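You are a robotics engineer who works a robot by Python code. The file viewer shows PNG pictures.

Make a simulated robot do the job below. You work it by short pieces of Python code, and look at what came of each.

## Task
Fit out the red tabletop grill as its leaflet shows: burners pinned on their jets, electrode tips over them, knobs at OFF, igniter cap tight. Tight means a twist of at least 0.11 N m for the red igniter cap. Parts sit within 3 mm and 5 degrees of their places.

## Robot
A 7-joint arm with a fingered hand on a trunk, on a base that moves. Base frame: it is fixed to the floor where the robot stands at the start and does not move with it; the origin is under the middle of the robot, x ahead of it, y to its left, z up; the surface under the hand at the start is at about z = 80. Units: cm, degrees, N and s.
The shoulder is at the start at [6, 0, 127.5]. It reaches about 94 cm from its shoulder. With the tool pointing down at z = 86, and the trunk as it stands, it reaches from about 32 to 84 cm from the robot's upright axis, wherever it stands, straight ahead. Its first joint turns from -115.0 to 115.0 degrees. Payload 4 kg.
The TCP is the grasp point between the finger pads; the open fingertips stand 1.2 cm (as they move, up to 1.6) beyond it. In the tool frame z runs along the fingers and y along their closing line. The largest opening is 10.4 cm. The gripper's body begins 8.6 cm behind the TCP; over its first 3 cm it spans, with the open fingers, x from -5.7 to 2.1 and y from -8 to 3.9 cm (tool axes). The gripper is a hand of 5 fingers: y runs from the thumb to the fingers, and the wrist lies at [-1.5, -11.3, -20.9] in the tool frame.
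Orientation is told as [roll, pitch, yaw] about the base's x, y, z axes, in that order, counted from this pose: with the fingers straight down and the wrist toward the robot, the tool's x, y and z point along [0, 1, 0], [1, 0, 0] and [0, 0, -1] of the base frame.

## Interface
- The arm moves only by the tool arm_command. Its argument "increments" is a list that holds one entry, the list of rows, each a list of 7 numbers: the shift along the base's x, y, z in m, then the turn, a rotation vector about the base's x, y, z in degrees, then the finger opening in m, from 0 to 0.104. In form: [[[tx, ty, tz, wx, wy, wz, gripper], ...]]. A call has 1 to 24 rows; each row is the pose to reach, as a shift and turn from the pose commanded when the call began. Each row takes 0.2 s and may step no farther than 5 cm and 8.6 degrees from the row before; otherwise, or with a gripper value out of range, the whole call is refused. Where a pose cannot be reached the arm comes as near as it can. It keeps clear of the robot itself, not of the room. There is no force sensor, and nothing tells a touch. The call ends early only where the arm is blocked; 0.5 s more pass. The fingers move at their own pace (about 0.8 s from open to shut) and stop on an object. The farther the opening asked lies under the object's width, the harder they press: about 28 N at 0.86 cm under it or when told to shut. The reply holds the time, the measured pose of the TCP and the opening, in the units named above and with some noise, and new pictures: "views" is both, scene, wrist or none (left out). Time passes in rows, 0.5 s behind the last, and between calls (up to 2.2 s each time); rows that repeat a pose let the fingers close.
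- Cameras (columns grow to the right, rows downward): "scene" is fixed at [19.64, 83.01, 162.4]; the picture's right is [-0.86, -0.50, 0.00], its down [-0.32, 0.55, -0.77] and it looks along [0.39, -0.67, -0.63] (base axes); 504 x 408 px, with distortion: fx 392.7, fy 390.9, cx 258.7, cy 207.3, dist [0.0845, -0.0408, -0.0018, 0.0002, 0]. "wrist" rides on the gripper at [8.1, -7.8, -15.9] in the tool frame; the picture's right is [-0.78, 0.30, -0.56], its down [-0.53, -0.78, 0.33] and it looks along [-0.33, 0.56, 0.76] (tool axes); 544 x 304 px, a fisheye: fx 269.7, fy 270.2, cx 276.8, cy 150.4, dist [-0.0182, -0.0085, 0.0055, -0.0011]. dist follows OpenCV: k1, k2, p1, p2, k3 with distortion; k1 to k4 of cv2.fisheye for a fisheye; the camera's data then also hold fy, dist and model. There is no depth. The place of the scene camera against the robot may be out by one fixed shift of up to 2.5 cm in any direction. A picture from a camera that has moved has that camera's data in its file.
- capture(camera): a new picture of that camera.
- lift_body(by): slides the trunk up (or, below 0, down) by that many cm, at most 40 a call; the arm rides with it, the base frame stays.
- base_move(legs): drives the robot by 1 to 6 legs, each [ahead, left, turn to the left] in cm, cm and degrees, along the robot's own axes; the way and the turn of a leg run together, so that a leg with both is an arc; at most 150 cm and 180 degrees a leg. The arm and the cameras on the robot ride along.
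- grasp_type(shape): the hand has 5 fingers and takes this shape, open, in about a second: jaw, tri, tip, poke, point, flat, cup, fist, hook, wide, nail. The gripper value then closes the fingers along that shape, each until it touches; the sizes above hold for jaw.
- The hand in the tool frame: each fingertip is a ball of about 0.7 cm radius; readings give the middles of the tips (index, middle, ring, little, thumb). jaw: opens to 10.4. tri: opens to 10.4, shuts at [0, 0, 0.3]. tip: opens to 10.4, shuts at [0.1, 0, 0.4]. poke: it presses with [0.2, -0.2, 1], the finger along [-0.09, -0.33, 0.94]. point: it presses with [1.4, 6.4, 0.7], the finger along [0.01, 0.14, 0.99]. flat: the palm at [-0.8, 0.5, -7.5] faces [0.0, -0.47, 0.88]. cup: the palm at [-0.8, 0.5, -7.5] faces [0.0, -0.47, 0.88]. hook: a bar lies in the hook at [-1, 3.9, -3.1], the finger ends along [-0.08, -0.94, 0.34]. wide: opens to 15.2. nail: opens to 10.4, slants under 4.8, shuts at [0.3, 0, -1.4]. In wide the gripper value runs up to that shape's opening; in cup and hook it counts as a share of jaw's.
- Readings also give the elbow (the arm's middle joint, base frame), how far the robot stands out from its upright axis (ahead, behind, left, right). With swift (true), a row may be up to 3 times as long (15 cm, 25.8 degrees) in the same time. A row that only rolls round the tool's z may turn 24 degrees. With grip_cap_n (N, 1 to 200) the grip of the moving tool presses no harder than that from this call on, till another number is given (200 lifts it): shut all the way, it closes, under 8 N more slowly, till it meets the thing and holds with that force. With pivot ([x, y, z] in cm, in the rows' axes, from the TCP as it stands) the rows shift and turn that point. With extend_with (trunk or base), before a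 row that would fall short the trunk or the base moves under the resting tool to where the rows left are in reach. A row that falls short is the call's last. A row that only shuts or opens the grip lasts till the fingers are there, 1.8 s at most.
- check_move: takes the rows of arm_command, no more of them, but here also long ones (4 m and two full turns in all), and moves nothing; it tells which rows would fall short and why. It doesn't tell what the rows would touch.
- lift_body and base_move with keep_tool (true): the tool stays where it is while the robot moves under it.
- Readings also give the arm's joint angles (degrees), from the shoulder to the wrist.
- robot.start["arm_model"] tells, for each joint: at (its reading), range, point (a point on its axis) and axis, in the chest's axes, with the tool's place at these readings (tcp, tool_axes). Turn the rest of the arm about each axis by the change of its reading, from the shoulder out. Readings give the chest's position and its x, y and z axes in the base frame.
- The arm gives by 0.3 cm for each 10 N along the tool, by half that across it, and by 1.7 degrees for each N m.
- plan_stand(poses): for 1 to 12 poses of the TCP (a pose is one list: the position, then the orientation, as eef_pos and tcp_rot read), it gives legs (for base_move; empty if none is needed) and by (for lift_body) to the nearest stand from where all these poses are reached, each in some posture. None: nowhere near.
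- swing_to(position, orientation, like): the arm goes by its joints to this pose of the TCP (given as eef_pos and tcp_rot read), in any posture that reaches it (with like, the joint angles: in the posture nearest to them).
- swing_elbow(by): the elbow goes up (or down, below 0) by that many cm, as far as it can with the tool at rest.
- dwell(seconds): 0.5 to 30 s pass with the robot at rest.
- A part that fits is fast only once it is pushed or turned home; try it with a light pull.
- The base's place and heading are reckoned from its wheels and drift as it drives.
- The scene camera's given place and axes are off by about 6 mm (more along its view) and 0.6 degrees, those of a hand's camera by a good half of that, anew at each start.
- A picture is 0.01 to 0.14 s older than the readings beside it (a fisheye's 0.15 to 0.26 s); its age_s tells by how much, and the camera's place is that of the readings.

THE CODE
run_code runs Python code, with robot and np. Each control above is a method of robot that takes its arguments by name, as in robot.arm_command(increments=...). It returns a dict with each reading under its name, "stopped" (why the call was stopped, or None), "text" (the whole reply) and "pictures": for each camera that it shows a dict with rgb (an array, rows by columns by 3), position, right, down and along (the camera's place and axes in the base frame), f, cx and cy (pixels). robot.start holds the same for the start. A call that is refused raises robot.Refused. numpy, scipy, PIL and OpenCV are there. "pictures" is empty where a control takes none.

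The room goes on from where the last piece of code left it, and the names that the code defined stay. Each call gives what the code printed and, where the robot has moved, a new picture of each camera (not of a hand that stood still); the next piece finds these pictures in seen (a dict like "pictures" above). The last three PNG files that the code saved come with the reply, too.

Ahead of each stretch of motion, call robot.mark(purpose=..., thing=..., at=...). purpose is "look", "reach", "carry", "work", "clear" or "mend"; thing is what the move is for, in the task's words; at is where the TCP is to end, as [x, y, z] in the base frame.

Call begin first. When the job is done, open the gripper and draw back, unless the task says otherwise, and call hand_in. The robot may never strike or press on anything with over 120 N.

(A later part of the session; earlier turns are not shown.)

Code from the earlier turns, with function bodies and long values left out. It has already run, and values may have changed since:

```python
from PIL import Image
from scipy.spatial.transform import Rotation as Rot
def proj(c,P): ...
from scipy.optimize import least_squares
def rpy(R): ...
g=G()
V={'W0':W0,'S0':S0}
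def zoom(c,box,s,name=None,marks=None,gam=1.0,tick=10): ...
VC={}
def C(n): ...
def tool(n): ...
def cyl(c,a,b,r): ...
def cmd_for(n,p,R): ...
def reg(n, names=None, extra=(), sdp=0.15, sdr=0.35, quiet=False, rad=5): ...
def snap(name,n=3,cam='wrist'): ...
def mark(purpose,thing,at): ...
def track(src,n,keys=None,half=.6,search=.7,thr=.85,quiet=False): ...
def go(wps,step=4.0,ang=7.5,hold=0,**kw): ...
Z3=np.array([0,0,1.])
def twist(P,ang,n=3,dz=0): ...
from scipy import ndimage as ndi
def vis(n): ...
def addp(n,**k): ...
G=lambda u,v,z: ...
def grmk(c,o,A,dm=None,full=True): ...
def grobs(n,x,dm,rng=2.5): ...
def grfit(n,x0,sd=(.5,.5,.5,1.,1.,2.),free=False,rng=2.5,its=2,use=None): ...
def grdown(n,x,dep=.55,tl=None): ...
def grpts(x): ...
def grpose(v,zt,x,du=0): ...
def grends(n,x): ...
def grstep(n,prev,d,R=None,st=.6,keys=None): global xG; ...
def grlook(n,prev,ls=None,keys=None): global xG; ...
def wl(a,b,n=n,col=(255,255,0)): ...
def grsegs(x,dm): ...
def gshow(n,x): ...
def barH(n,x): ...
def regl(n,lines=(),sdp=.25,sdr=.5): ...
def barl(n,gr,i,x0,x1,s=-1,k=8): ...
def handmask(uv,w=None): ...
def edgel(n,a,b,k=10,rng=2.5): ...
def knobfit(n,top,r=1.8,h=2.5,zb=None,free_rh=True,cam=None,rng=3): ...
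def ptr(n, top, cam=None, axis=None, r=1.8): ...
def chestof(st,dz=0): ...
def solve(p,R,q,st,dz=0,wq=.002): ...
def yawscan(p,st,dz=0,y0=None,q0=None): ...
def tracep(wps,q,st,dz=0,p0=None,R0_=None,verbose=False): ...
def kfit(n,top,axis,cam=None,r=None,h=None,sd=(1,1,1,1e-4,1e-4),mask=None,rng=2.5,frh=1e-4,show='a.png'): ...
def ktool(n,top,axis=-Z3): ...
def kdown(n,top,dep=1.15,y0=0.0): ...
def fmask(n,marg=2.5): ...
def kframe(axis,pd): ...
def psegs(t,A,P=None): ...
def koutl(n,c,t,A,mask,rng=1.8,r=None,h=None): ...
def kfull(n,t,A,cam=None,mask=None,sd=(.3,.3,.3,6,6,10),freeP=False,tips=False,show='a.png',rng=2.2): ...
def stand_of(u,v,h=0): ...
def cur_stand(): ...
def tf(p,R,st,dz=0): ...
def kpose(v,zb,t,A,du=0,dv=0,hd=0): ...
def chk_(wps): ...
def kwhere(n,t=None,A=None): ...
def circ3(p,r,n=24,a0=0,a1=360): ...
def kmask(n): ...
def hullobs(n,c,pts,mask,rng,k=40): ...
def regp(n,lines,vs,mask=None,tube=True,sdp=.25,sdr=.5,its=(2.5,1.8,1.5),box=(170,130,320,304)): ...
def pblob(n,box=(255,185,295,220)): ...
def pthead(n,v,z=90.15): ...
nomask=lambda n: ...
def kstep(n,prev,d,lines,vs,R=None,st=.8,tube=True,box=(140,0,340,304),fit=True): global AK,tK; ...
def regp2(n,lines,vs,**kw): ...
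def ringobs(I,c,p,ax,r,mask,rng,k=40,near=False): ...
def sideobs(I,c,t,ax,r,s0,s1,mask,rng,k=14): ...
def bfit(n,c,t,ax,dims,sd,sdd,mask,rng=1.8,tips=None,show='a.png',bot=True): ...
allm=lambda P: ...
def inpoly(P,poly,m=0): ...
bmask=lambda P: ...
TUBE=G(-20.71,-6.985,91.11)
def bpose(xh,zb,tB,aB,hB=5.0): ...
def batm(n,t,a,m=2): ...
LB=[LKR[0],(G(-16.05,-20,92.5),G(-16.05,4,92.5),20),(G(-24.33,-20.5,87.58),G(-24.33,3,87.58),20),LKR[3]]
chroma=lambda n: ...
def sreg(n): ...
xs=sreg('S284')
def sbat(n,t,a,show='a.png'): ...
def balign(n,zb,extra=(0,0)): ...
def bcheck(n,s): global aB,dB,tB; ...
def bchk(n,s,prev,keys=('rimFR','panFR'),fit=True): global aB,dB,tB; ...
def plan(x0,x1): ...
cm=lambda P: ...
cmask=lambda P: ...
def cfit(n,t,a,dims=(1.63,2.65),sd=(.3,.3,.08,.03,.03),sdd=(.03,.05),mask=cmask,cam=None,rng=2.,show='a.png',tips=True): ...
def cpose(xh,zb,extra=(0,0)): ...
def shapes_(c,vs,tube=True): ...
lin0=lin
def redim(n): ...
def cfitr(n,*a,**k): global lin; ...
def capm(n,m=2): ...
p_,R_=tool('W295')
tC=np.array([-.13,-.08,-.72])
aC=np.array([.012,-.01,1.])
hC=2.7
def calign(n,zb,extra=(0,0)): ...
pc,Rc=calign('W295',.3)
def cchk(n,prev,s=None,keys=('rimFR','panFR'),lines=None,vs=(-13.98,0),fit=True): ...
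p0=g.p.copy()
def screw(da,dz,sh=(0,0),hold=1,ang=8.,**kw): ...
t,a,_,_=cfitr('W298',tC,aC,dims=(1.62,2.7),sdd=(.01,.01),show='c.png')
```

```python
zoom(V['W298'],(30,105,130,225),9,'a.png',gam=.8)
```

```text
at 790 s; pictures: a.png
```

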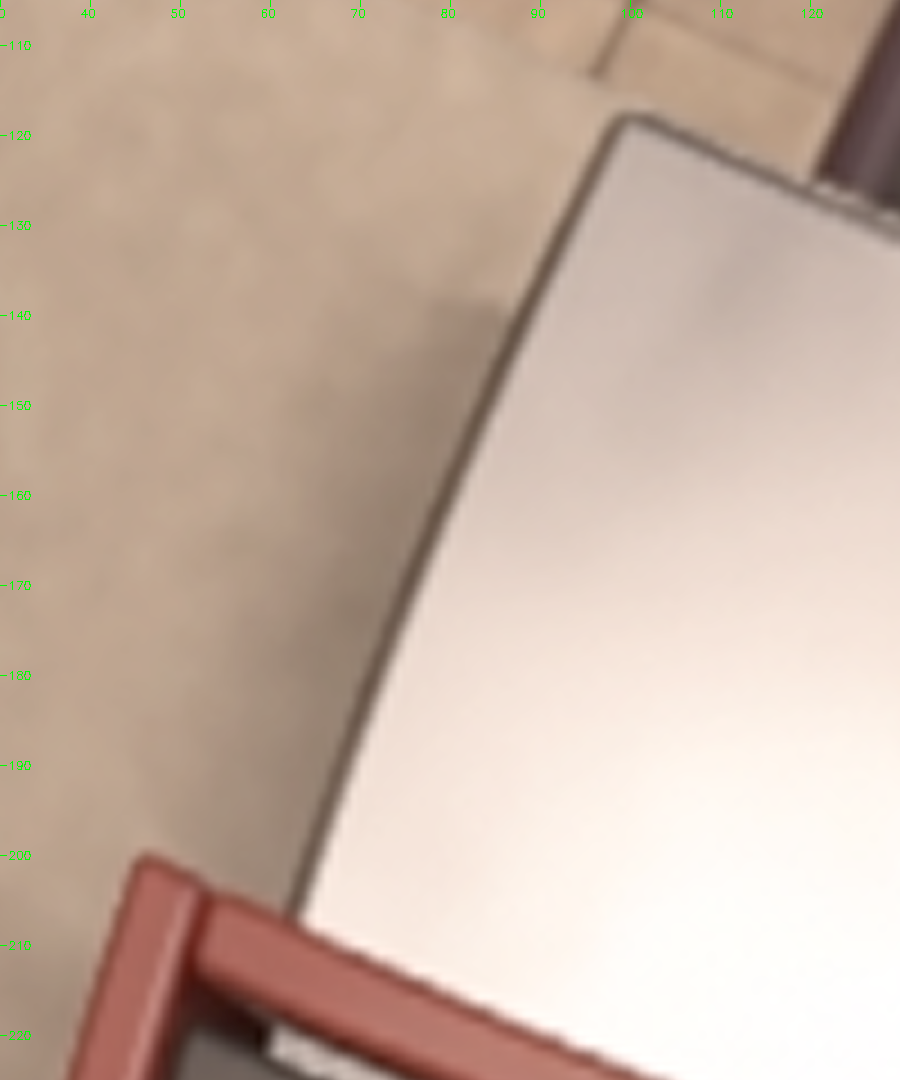

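```python
n='W298'; addp(n,rimFR=(45.6,199.2,.6),panFR=(99.2,116.6,.6)); VC[n]=np.zeros(6)
reg(n,extra=[(G(-20.71,-6.985,87.58),np.array([240.5,215.8]))],sdp=.4,sdr=.5)
L2=[(G(-15.5,-21.5,92.5),G(-10,-21.5,92.5),6),(G(-16.05,-20.5,92.5),G(-16.05,4,92.5),24),(G(-24.33,-20.5,87.58),G(-24.33,-9,87.58),10),(G(-23.8,-21.5,87.58),G(-17.5,-21.5,87.58),8)]
regp(n,L2,[-13.98],mask=capm(n),its=(2.,1.8,1.5),box=(20,100,340,304),sdp=.4)
p_,R_=tool(n); print('bot',(p_+R_@(t+hC*a)-TUBE).round(2),'top z',round((p_+R_@t)[2],2),'axis',(R_@a).round(3))
```

```text
W298 reg [ 0.25  0.58 -0.06 -0.14 -0.19 -0.12] res {'rimFR': [0.4, -0.0], 'panFR': [-0.6, -0.2], 2: [0.0, 0.1]} offs [-0.31 -0.34  0.  ] [ 0.2   0.17 -0.26]
W298 reg [ 0.35  0.77 -0.1   0.51 -0.3   0.16] [[0.0, -0.4], [-0.7, 0.9]] [(6, 0.2, 0.1), (11, -0.0, 0.2), (10, 0.6, 0.4), (1, 0.6, 0.0), (36, 0.2, 0.4), (12, -0.1, 0.2)] offs [-0.3  -0.38 -0.03] [ 0.25 -0.51 -0.45]
bot [ 0.04  0.05 -0.39] top z 93.42 axis [-0.014  0.005 -1.   ]
at 790 s; pictures: b.png
```

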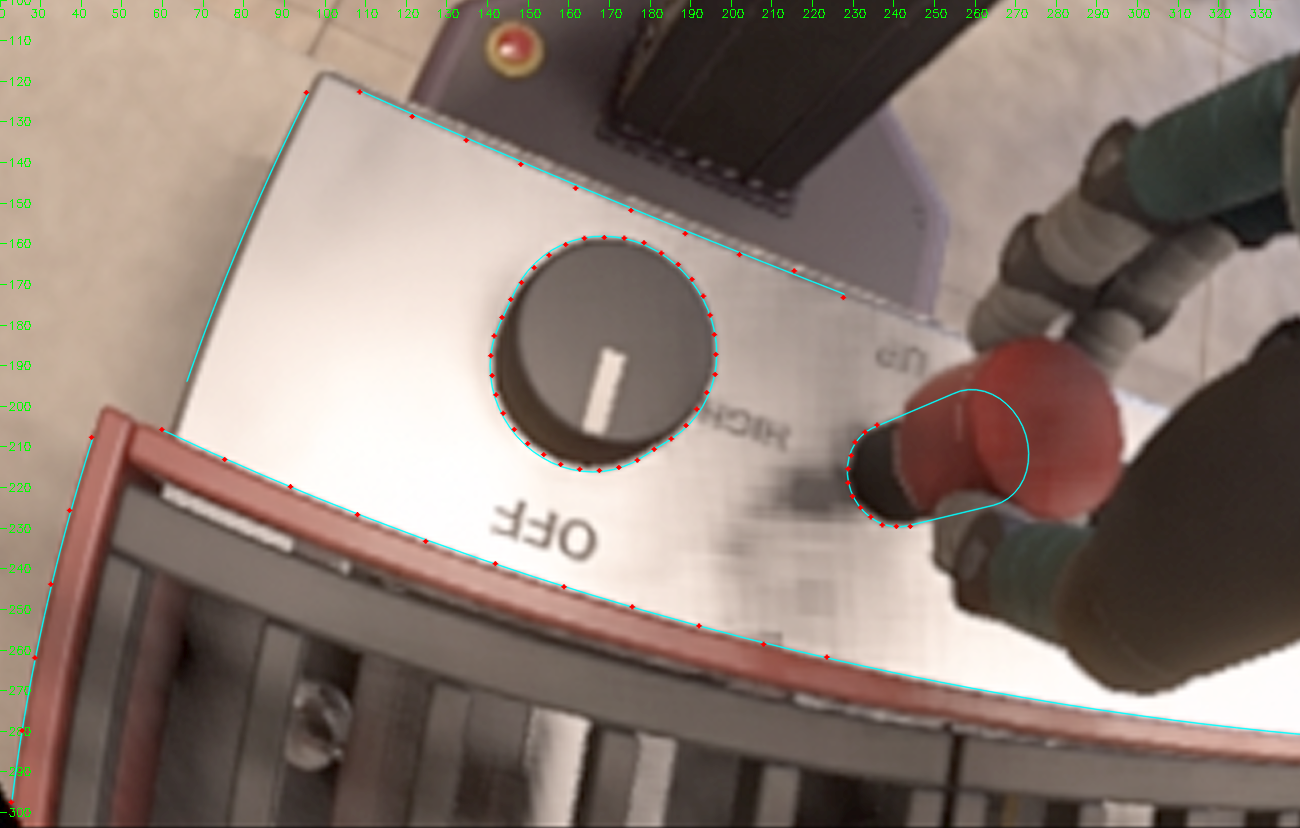

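```python
p0=g.p.copy()
P=g.p+g.R@(tC+aC*1.1); w_=twist(P,-80,10,-.1); w_=[(p+np.array([-.02,-.02,-.15])*min(1,(i+1)/2),R,0.) for i,(p,R,_) in enumerate(w_)]
r=go(w_,ang=8.4,hold=1); g.xh-=80; print('xh',g.xh,'tips',np.array(r['fingertips'])[[0,1,4]].tolist(),'pos-cmd',(np.array(r['eef_pos'])-g.p).round(2))
snap('W299'); snap('S299',8,'scene'); VC['S299']=xs; vis('W299')
t,a,_,_=cfitr('W299',tC,aC,dims=(1.62,2.7),sdd=(.01,.01),show='c.png')
zoom(V['S299'],(338,208,372,246),26,'a.png',gam=.7,tick=5,marks=cyl(C('S298'),np.r_[TUBE[:2],93.61],np.r_[TUBE[:2],90.91],1.62))
```

```text
t 792.6 pos [34.59  1.64 92.67] rot [-0.5 -0.8 66.7] w 2.38 | cmd [34.76  1.65 92.41] [-0.7 -0.8 66.2] | q [-13.0, 74.0, -47.0, 119.2, -89.8, -82.5, -7.9] 
xh 178 tips [[0.97, 1.7, 0.46], [-0.83, 1.83, 0.33], [0.06, -2.12, 0.27]] pos-cmd [0.14 0.05 0.26]
sockL [322.9 134.8]; stemL [304.1  64.7]; fLl [344.2 114.3]; rLl [398.7 163.3]; fLr [341.9 129.8]; rLr [398.5 178.3]; padM [399.9 251.9]; sockM [302.  224.4]; stemM [275.5 147.5]; fMl [331.3 191.9]; rMl [395.5 233.3]; fMr [326.7 215.4]; rMr [393.6 252.6]; stemR [226.5 290.5]; fRl [306.7 301. ]; pegL [393.8 189.9]; rimFL [350.9  44.3]; panFL [289.3  28.5]; panBL [329.1  61.2]; pegR [385.3 278.1]; tube [266.1 207.7]; gFL0 [351.   60.3]; gFL1 [350.1  68.6]; gFL2 [345.1 108.2]; gFL3 [343.2 121.3]; gFM0 [342.5 126.2]; gFM1 [340.2 141.1]; gFM2 [327.4 211.5]; gFM3 [322.8 233.7]; gFR0 [321.  241.9]; gFR1 [315.5 265.7]; W299 top [-0.14 -0.05 -0.86] axis [ 0.032 -0.001  0.999] bot [-0.05 -0.06  1.84] r,h 1.624 2.701 rms 1.0 51
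at 793 s; pictures: scene, wrist, c.png, a.png
```

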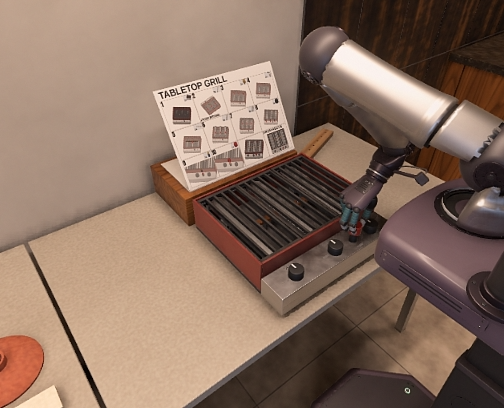

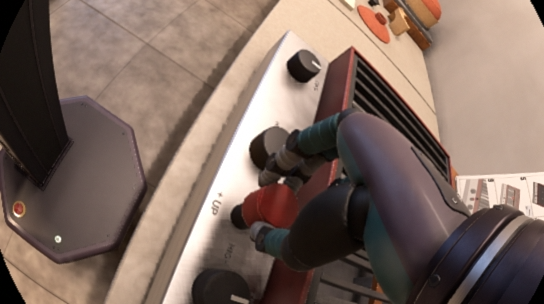

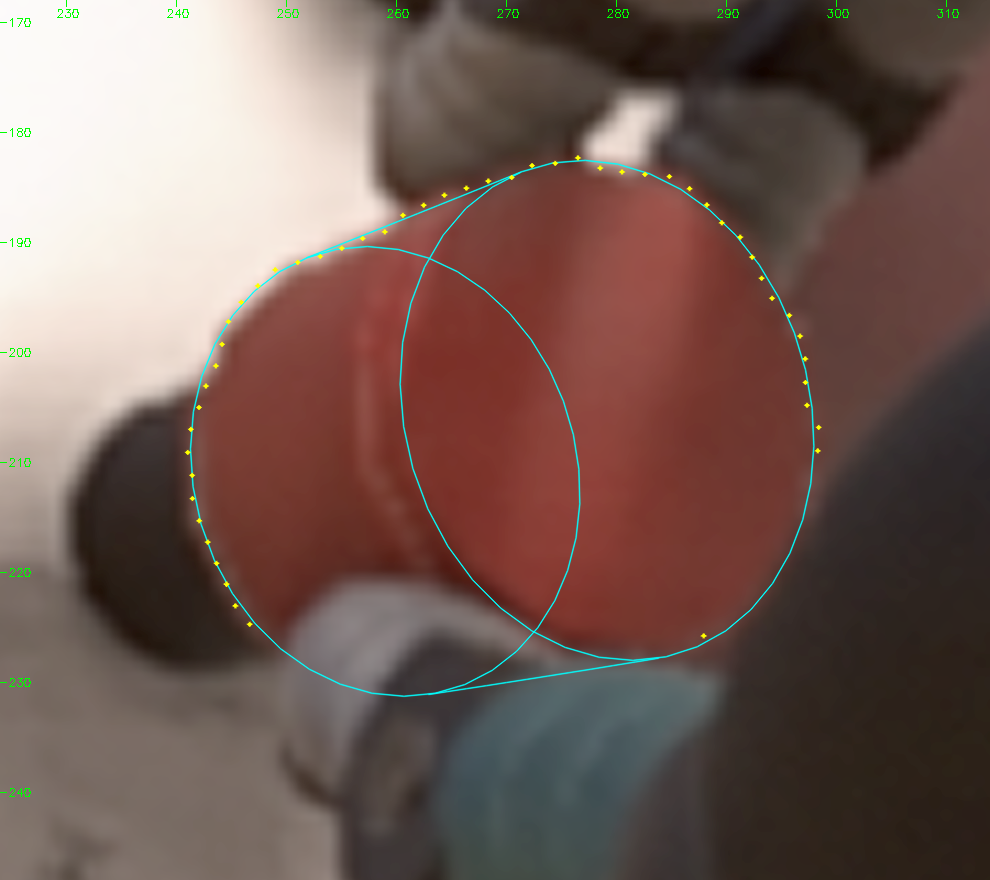

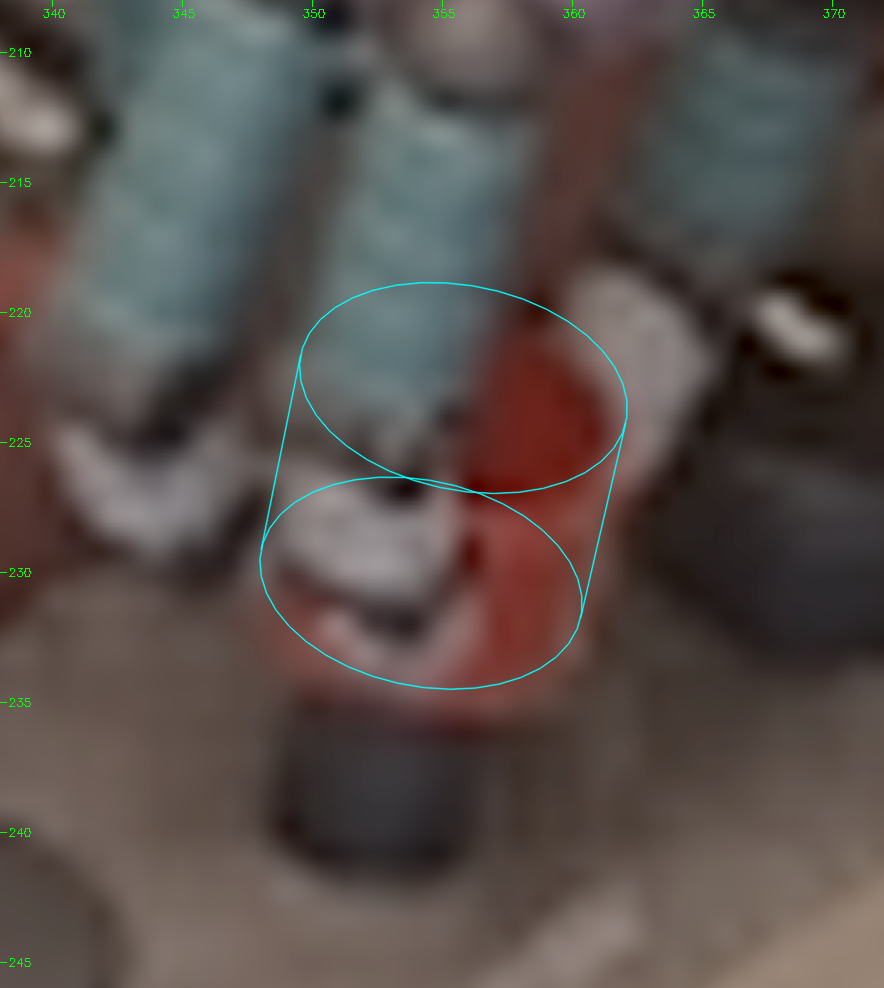

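```python
def initVC(n,off):
    pc,Rc=V[n]['cmd']
    def f(x):
        VC[n]=x; p,R=tool(n); return np.r_[pc-np.array(off)-p,Rot.from_matrix(Rc@R.T).as_rotvec()*20]
    VC[n]=least_squares(f,np.zeros(6)).x
n='W299'; initVC(n,(-.25,-.35,-.25))
L3=[(G(-24.33,-13,87.58),G(-24.33,20.5,87.58),24),(G(-23.8,21.5,87.58),G(-17,21.5,87.58),6),(G(-16.05,5,87.58),G(-16.05,20,87.58),10),(G(-15.5,21.5,92.5),G(5,21.5,92.5),10)]
regp(n,L3,[-13.98,0,13.98],mask=capm(n,3),its=(3.,2.,1.8,1.5),box=(150,20,420,304),sdp=.4)
p_,R_=tool(n); print('bot',(p_+R_@(t+hC*a)-TUBE).round(2),'top z',round((p_+R_@t)[2],2),'axis',(R_@a).round(3))
```

```text
W299 reg [ 0.18 -0.19  0.42 -0.13  0.04 -0.75] [] [(24, -0.2, 0.6), (4, 0.1, 0.6), (3, -1.2, 0.1), (10, 0.1, 0.2), (13, -0.4, 0.3), (16, 0.1, 0.2), (35, 0.1, 0.5), (11, -0.0, 0.2)] offs [-0.24 -0.33 -0.1 ] [ 0.44  0.18 -0.82]
bot [-0.    0.05 -0.44] top z 93.37 axis [-0.009  0.012 -1.   ]
at 793 s; pictures: b.png
```

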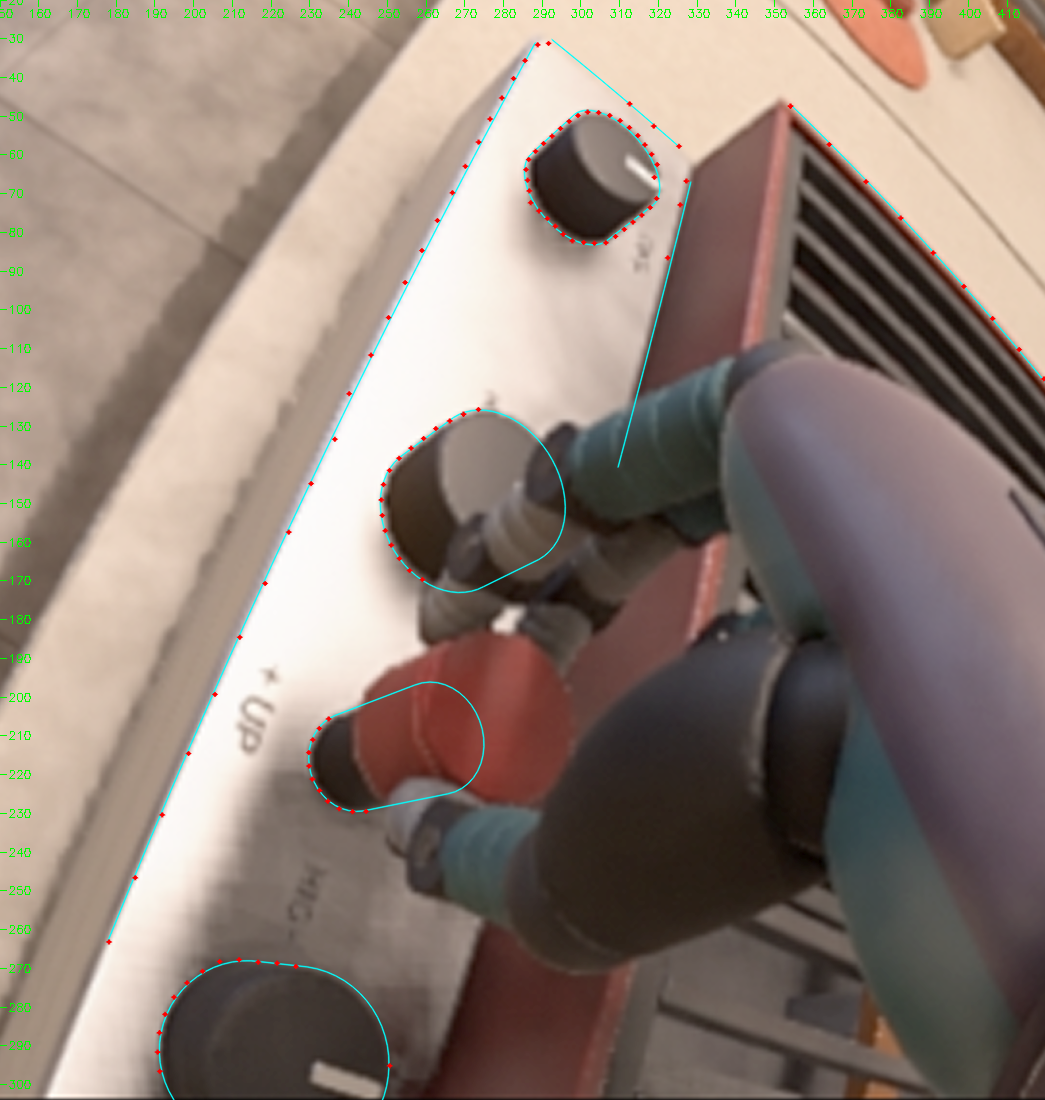

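```python
screw(88,-.04,sh=(0,0))
snap('W300'); snap('S300',8,'scene'); VC['S300']=xs
t,a,_,_=cfitr('W300',tC+[0,0,-.1],aC,dims=(1.62,2.7),sdd=(.01,.01),show='c.png')
zoom(V['S300'],(338,208,372,246),26,'a.png',gam=.7,tick=5,marks=cyl(C('S298'),np.r_[TUBE[:2],93.61],np.r_[TUBE[:2],90.91],1.62))
```

```text
t 795.5 pos [34.79  1.71 92.48] rot [ -0.8  -0.4 -21.7] w 2.39 | cmd [34.96  1.6  92.37] [ -0.7  -0.8 -21.8] | q [-8.3, 66.6, -22.9, 143.1, -17.9, -68.3, 18.6] 
xh 90 tips [[0.99, 1.66, 0.37], [-0.85, 1.81, 0.28], [0.06, -2.12, 0.27]] pos-cmd [0.14 0.17 0.11]
W300 top [-0.13 -0.08 -0.87] axis [ 0.027 -0.012  1.   ] bot [-0.06 -0.12  1.83] r,h 1.624 2.703 rms 0.53 52
at 796 s; pictures: scene, wrist, c.png, a.png
```

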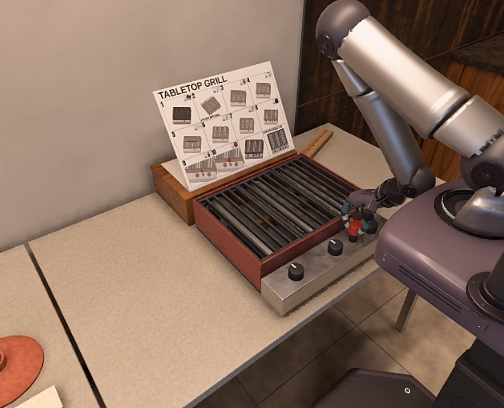

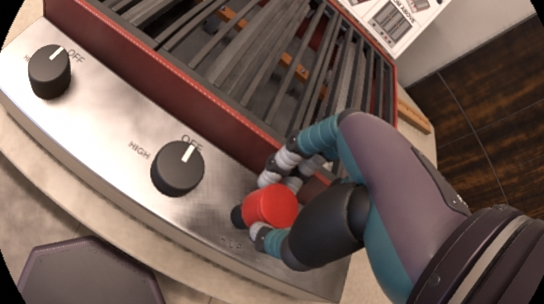

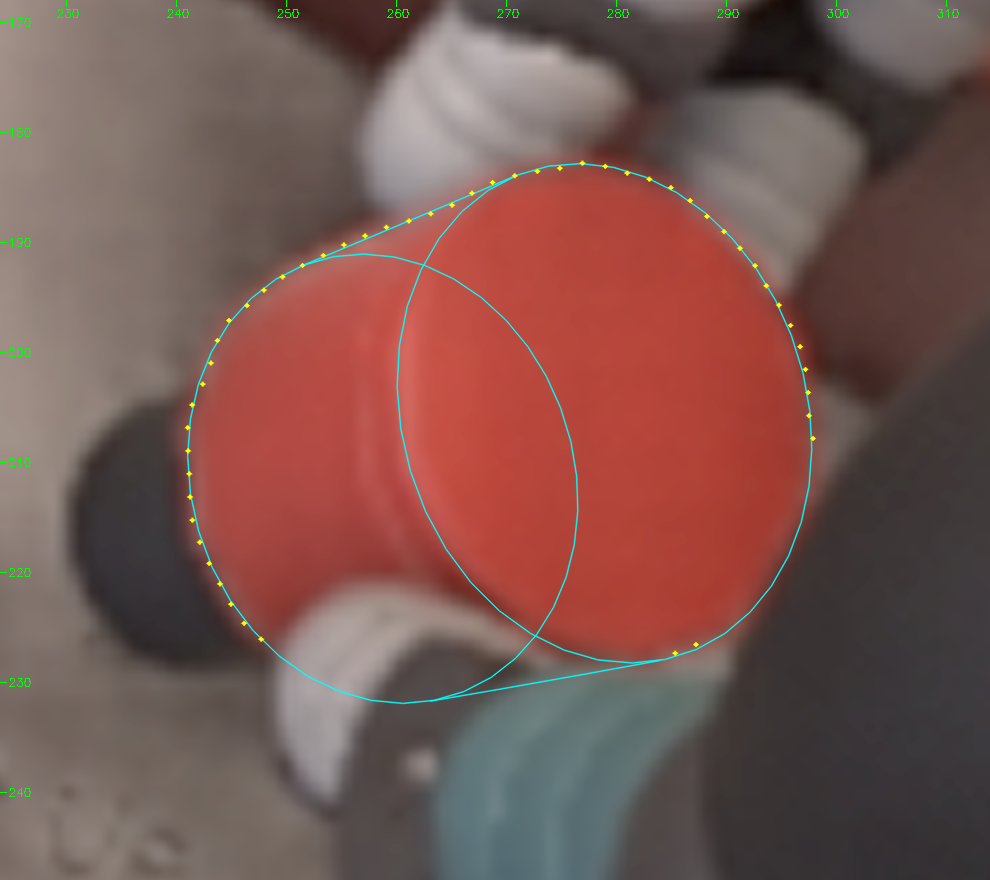

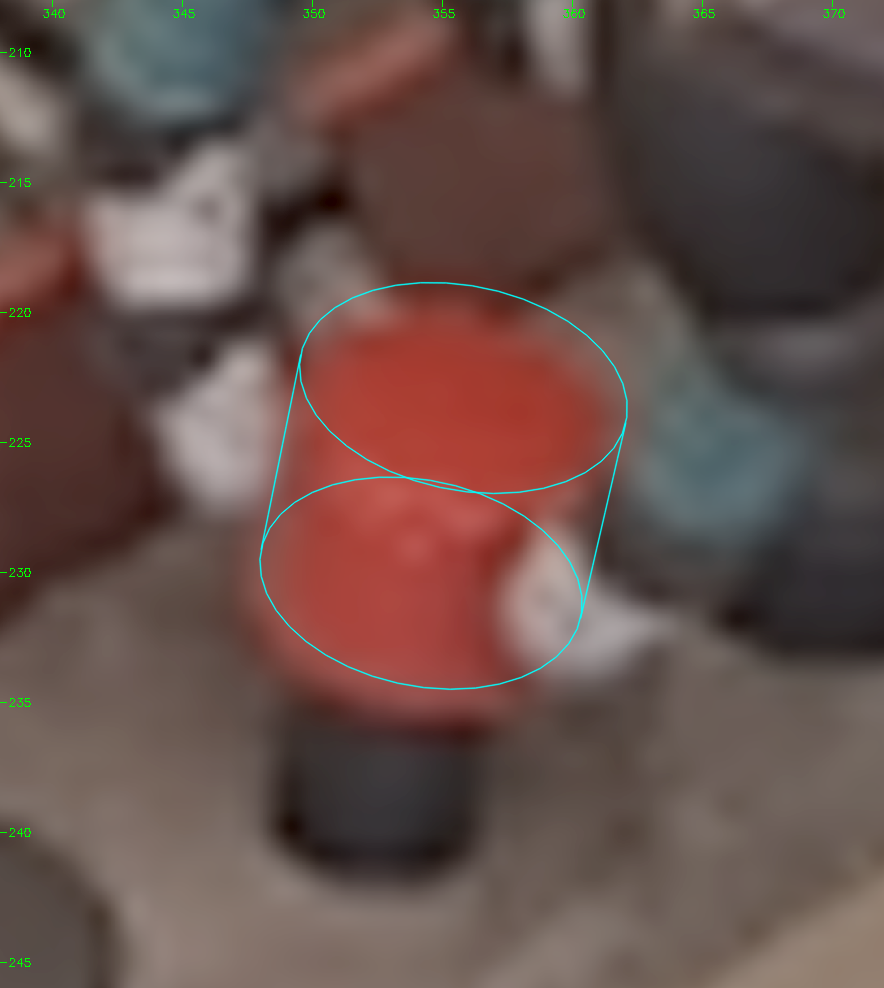

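```python
P=g.p+g.R@(tC+aC*1.1); print(chk_(twist(P,-100,5,-.05)))
screw(88,-.06)
snap('W301'); snap('S301',8,'scene'); VC['S301']=xs; print(g.last['text'])
t,a,_,_=cfitr('W301',tC+[0,0,-.1],aC,dims=(1.62,2.7),sdd=(.01,.01),show='c.png')
zoom(V['S301'],(338,208,372,246),26,'a.png',gam=.7,tick=5,marks=cyl(C('S298'),np.r_[TUBE[:2],93.61],np.r_[TUBE[:2],90.91],1.62))
```

```text
every row is in reach
t 798.7 pos [34.9   1.49 92.38] rot [  -0.8   -0.8 -109.6] w 2.49 | cmd [34.92  1.4  92.31] [  -0.7   -0.8 -109.8] | q [-21.7, 56.0, -6.9, 129.1, 101.7, -31.0, 4.9] 
xh 2 tips [[0.87, 1.57, 0.34], [-0.89, 1.81, 0.4], [-0.03, -2.07, 0.18]] pos-cmd [0.29 0.15 0.07]
time_s: 798.7
eef_pos: [35.21, 1.55, 92.38]
tcp_rot: [-0.8, -0.8, -110.2]
width: 2.49
shape: tri
fingertips: [[0.87, 1.57, 0.34], [-0.89, 1.81, 0.4], [-2.48, -0.39, -6.53], [-3.7, -0.59, -6.95], [-0.03, -2.07, 0.18]]
joint angles: [-21.7, 56.0, -6.9, 129.1, 101.7, -31.0, 4.9]
elbow: [41.47, 16.18, 148.13]
joints allow a turn about the tool's z of: [260.0, -360.0]
trunk travel left (down, up): [-86.3, 12.7]
robot x, y, heading: [6.48, 18.39, -22.1]
stands out: [40.8, 27.6, 27.6, 27.6]
chest position: [6.65, 18.47, 128.34]
chest axes: [[0.9262, -0.377, -0.0012], [0.377, 0.9262, -0.0013], [0.0016, 0.0007, 1.0]]
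W301 top [-0.26 -0.03 -0.85] axis [ 0.017 -0.03   0.999] bot [-0.21 -0.11  1.85] r,h 1.617 2.701 rms 0.84 49
at 799 s; pictures: scene, wrist, c.png, a.png
```

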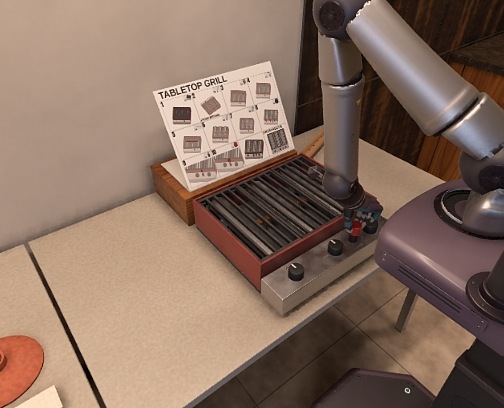

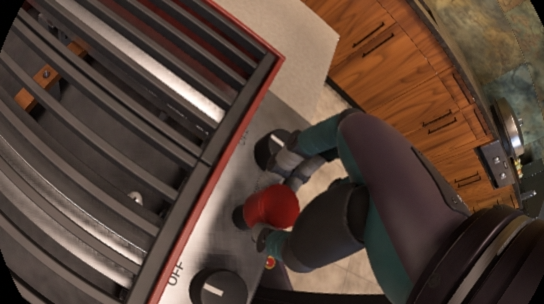

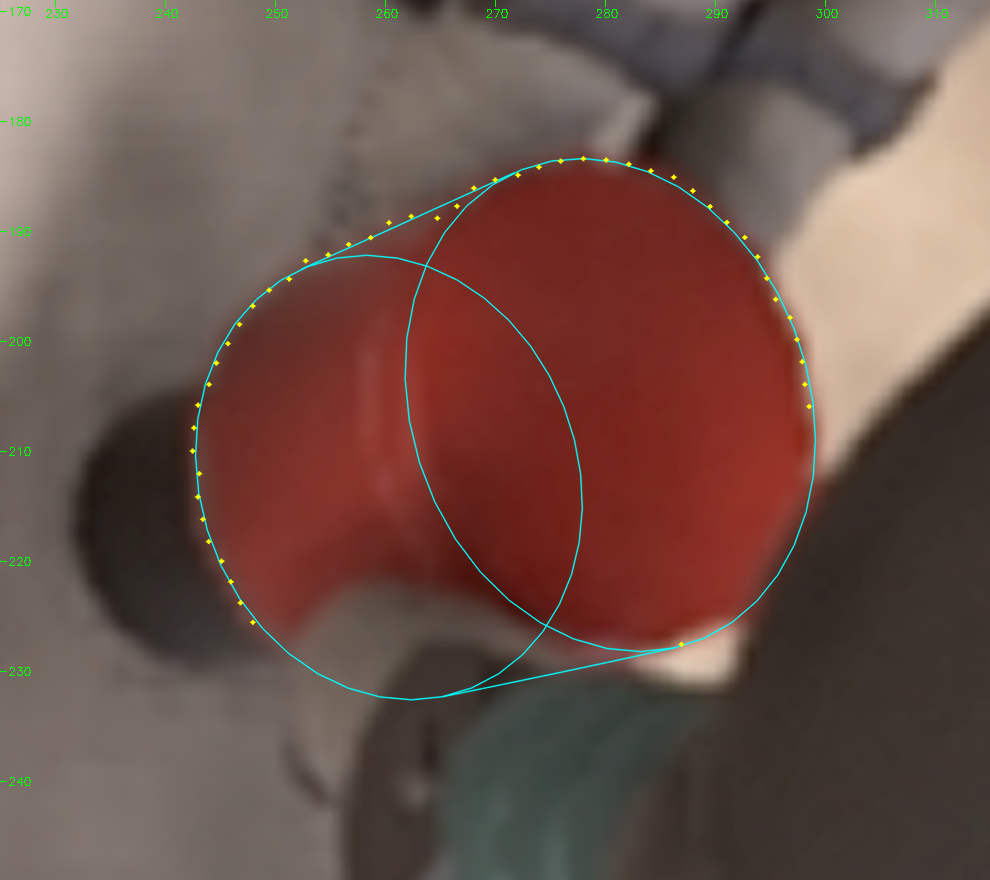

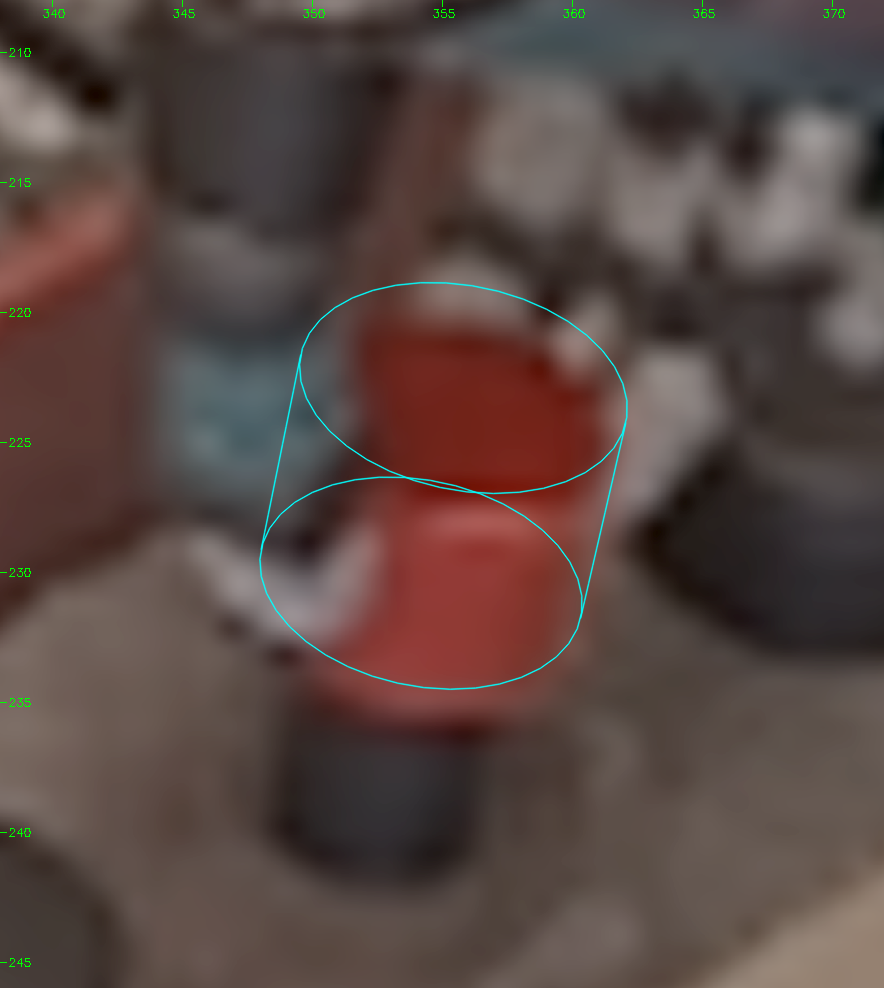

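```python
P=g.p+g.R@(tC+aC*1.1)
for A_ in (40,80,120,160): print(A_,chk_(twist(P,-A_,max(2,A_//20),-.05)))
n='W301'; initVC(n,(-.3,-.35,-.05))
regp(n,LB,[-13.98,0],mask=capm(n,4),its=(3.,2.,1.8,1.5),box=(150,20,420,304),sdp=.4)
p_,R_=tool(n); print('bot',(p_+R_@(t+hC*a)-TUBE).round(2),'top z',round((p_+R_@t)[2],2),'axis',(R_@a).round(3))
ims=[zoom(V[k],(240,160,310,255),6,None,gam=.6) for k in('W296','W299','W300','W301')]
Image.fromarray(np.vstack([np.hstack(ims[:2]),np.hstack(ims[2:])])).save('a.png')
```

```text
40 every row is in reach
80 every row is in reach
120 every row is in reach
160 every row is in reach
W301 reg [-0.44 -0.07 -0.19 -0.16 -0.17  0.13] [] [(6, -0.0, 0.1), (17, -0.0, 0.3), (1, 1.0, 0.0), (2, 0.4, 0.1), (14, 0.3, 0.3), (15, 0.1, 0.2), (9, -0.4, 0.3)] offs [-0.31 -0.26 -0.05] [-0.17  0.11  0.  ]
bot [-0.03 -0.03 -0.6 ] top z 93.21 axis [ 0.011  0.016 -1.   ]
at 799 s; pictures: scene, wrist, b.png, a.png
```

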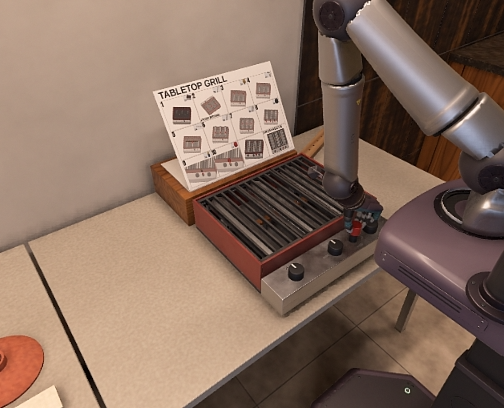

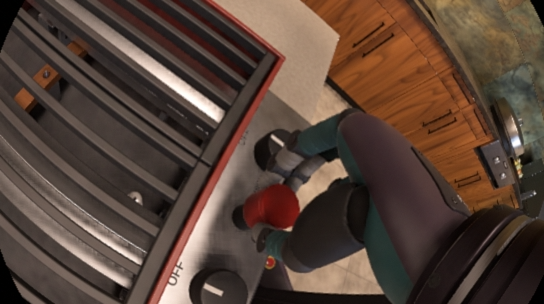

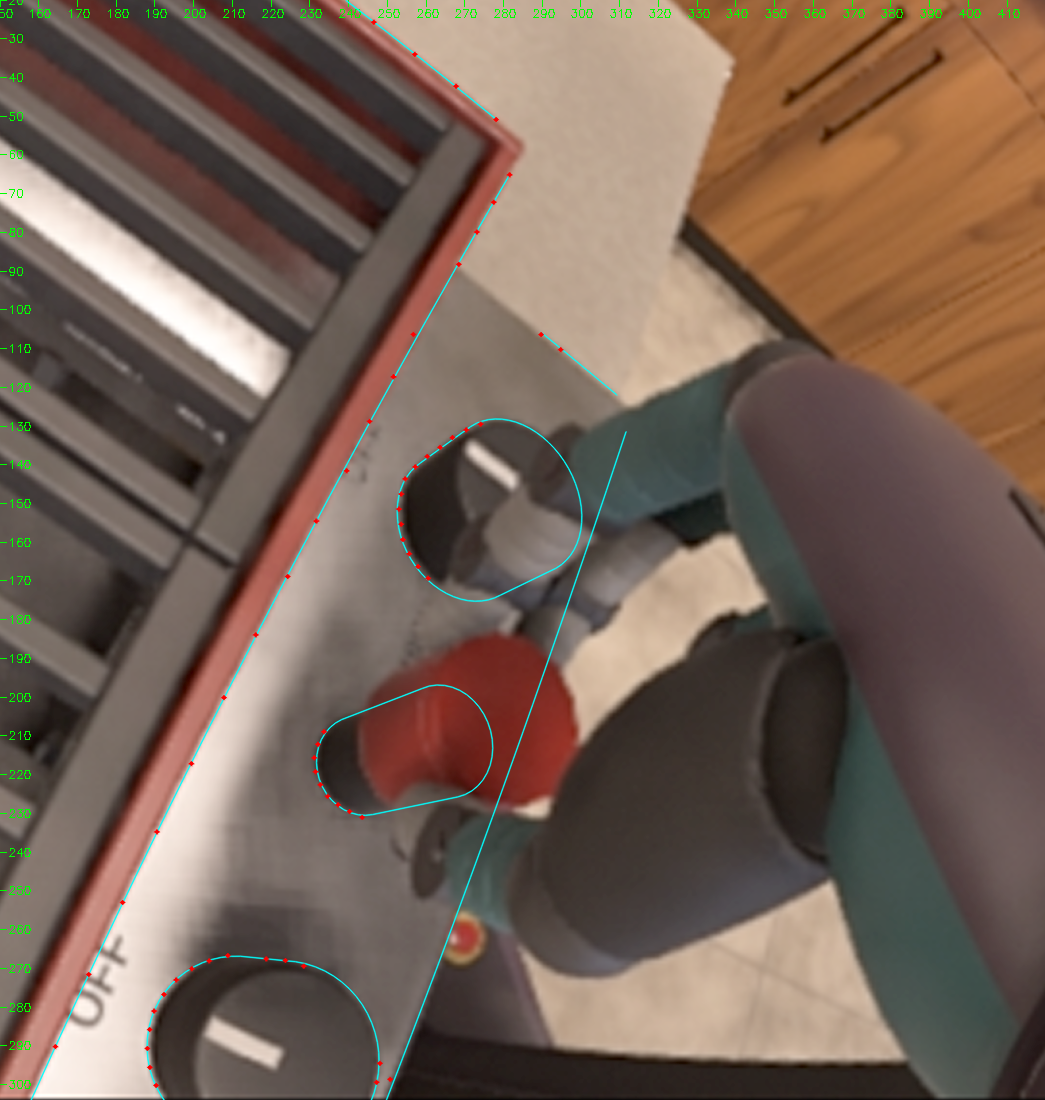

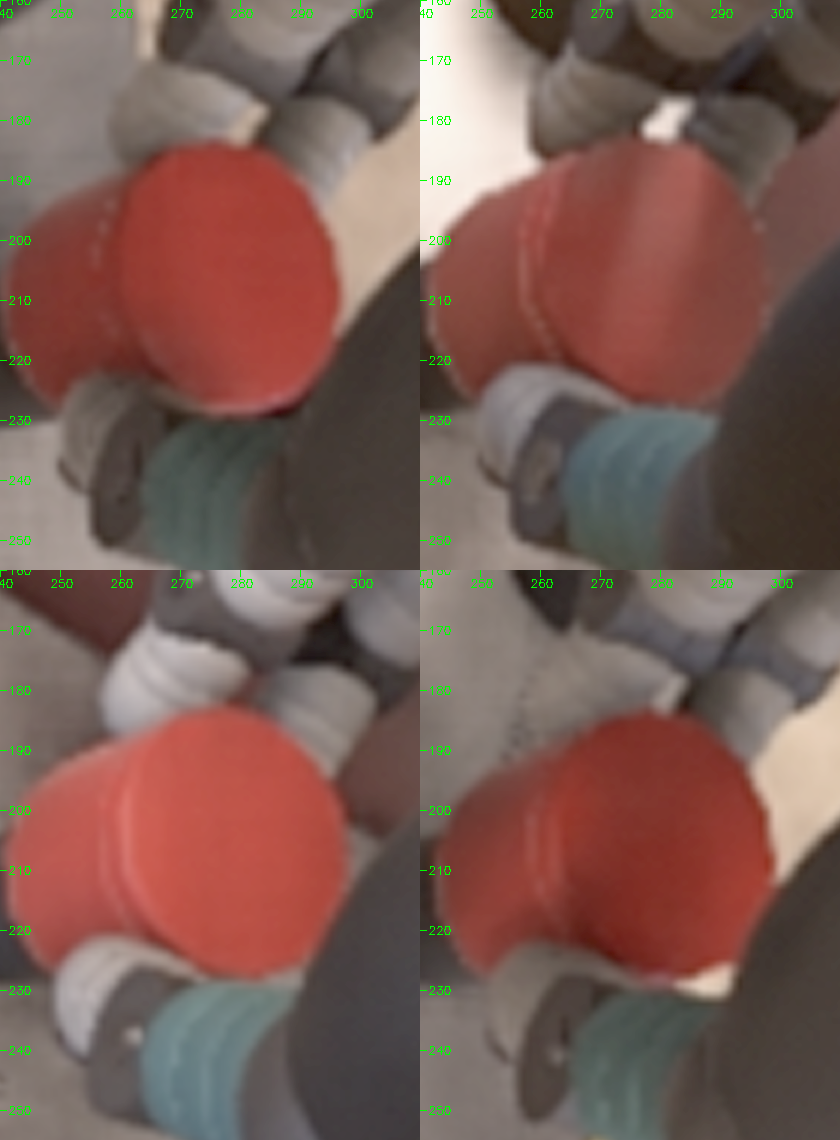

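```python
screw(48,-.04,sh=(-.05,-.03))
snap('W302'); snap('S302',8,'scene'); VC['S302']=xs
t,a,_,_=cfitr('W302',tC+[0,0,-.1],aC,dims=(1.62,2.7),sdd=(.01,.01),show=None)
n='W302'; initVC(n,(-.3,-.3,-.05))
regp(n,LB,[-13.98,0],mask=capm(n,4),its=(3.,2.,1.8,1.5),box=(100,20,370,304),sdp=.4)
p_,R_=tool(n); print('bot',(p_+R_@(t+hC*a)-TUBE).round(2),'top z',round((p_+R_@t)[2],2),'axis',(R_@a).round(3))
ims=[zoom(V[k],(228,160,310,255),6,None,gam=.6) for k in('W296','W300','W301','W302')]
Image.fromarray(np.vstack([np.hstack(ims[:2]),np.hstack(ims[2:])])).save('a.png')
```

```text
t 800.7 pos [34.77  1.33 92.32] rot [  -0.5   -0.8 -157.5] w 2.46 | cmd [34.76  1.35 92.27] [  -0.7   -0.8 -157.8] | q [-1.5, 56.3, 5.3, 115.2, 143.0, -47.2, -3.7] 
xh -46 tips [[0.87, 1.57, 0.34], [-0.89, 1.81, 0.4], [-0.01, -2.18, 0.33]] pos-cmd [0.31 0.04 0.05]
W302 top [-0.21 -0.09 -0.98] axis [ 0.021 -0.021  1.   ] bot [-0.16 -0.15  1.72] r,h 1.625 2.702 rms 0.6 46
W302 reg [-0.05  0.48 -0.25  0.37 -0.5  -0.6 ] [] [(10, -0.1, 0.2), (13, -0.0, 0.1), (8, -0.1, 0.1), (5, 0.1, 0.2), (35, -0.1, 0.4), (2, 0.6, 0.1), (10, -0.5, 0.2)] offs [-0.32 -0.33 -0.05] [ 0.08  0.32 -1.05]
bot [ 0.06  0.04 -0.52] top z 93.29 axis [ 0.015 -0.006 -1.   ]
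at 801 s; pictures: scene, wrist, b.png, a.png
```

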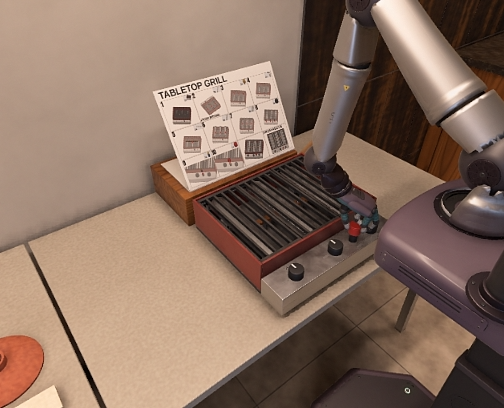

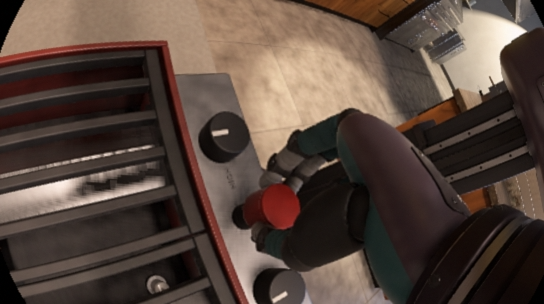

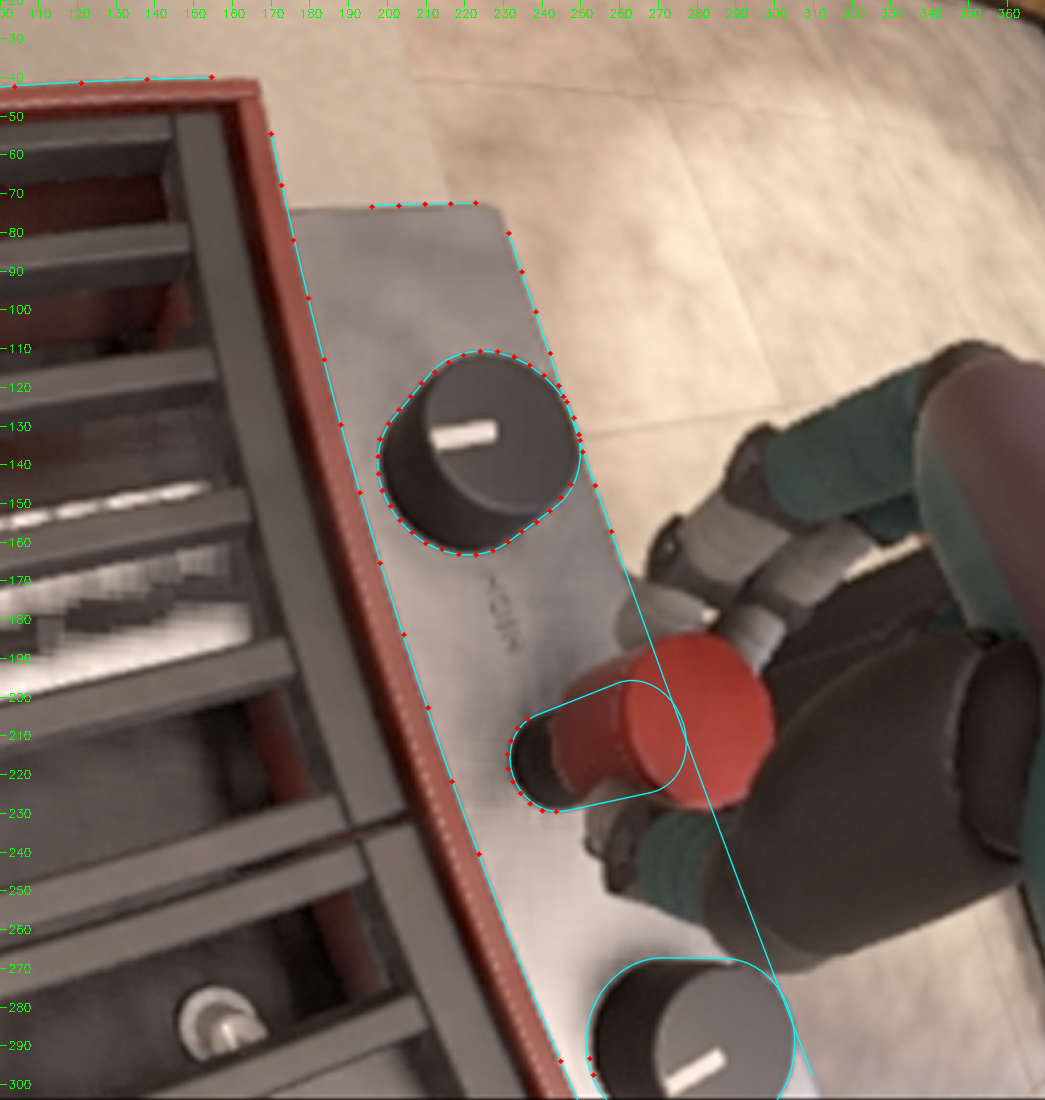

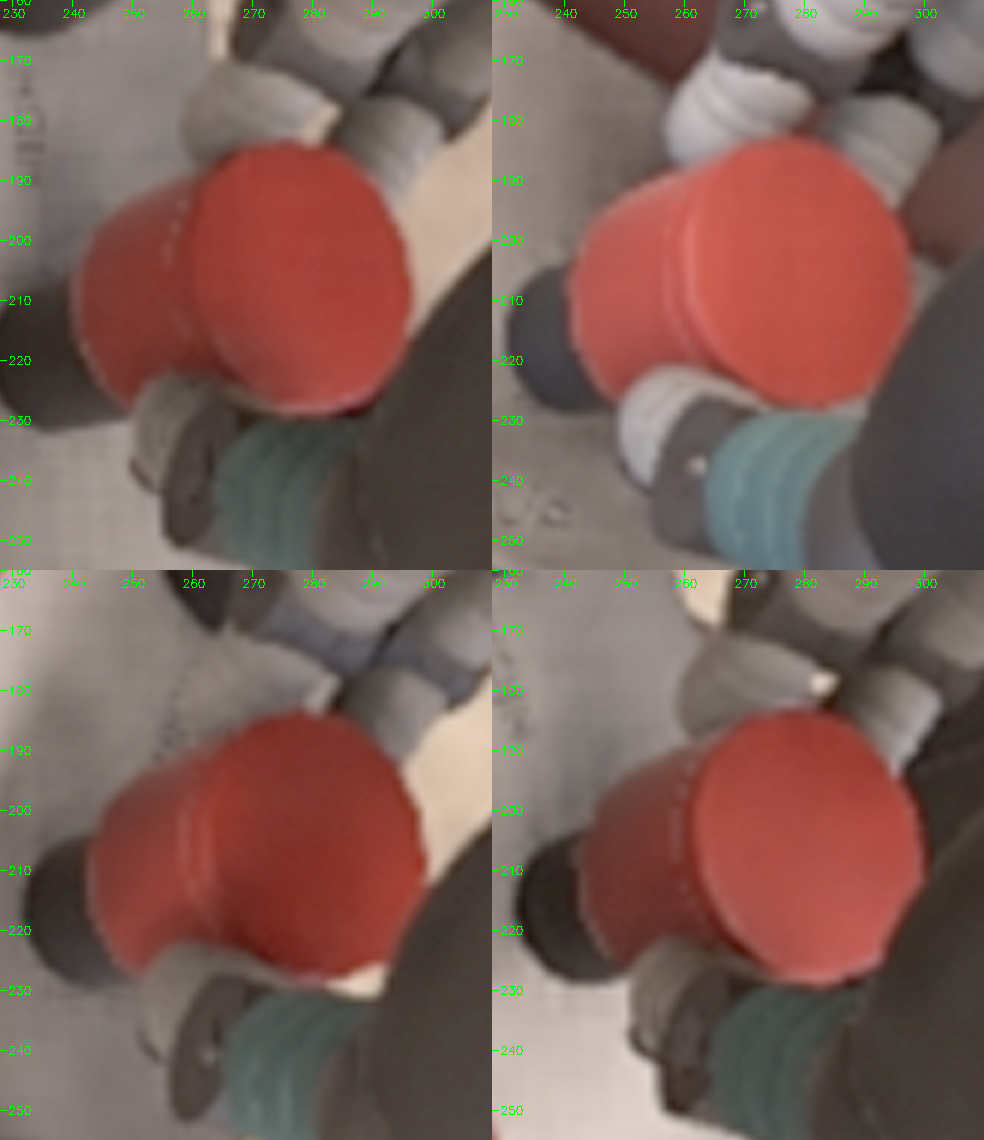

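```python
def capbot(s):
    a=V[s]['rgb'].astype(float); out=[]
    L=lin0(s)
    for im in (a[...,0]-a[...,1], L[...,0], L.mean(2)):
        ys=np.arange(232,239.5,.1); res=[]
        for x0 in (352,353,354,355):
            xx=x0-(ys-236)*.2; pr=ndi.map_coordinates(im,[ys,xx],order=3); hi=pr[(ys>233.2)&(ys<234.4)].mean(); lo=pr[ys>238].mean()
            i=np.where((pr<(hi+lo)/2)&(ys>234))[0][0]; res.append(ys[i-1]+.1*(pr[i-1]-(hi+lo)/2)/(pr[i-1]-pr[i]))
        out.append(round(float(np.mean(res)),2))
    return out
for s,ang in (('S297',0),('S298',72),('S299',152),('S300',240),('S301',328),('S302',376)): print(s,ang,capbot(s))
c=C('S298'); print(proj(c,np.r_[TUBE[:2],90.9])-proj(c,np.r_[TUBE[:2],89.9]))
ims=[zoom(V[k],(343,215,367,245),14,None,gam=.7,tick=5) for k in('S297','S298','S299','S300','S301','S302')]
Image.fromarray(np.vstack([np.hstack(ims[:3]),np.hstack(ims[3:])])).save('a.png')
```

```text
S297 0 [234.74, 234.36, 234.34]
S298 72 [235.46, 234.94, 234.89]
S299 152 [235.92, 234.87, 234.76]
S300 240 [235.39, 235.08, 235.12]
S301 328 [235.49, 235.22, 235.27]
S302 376 [235.54, 235.31, 235.37]
[ 0.589 -2.718]
at 801 s; pictures: a.png
```

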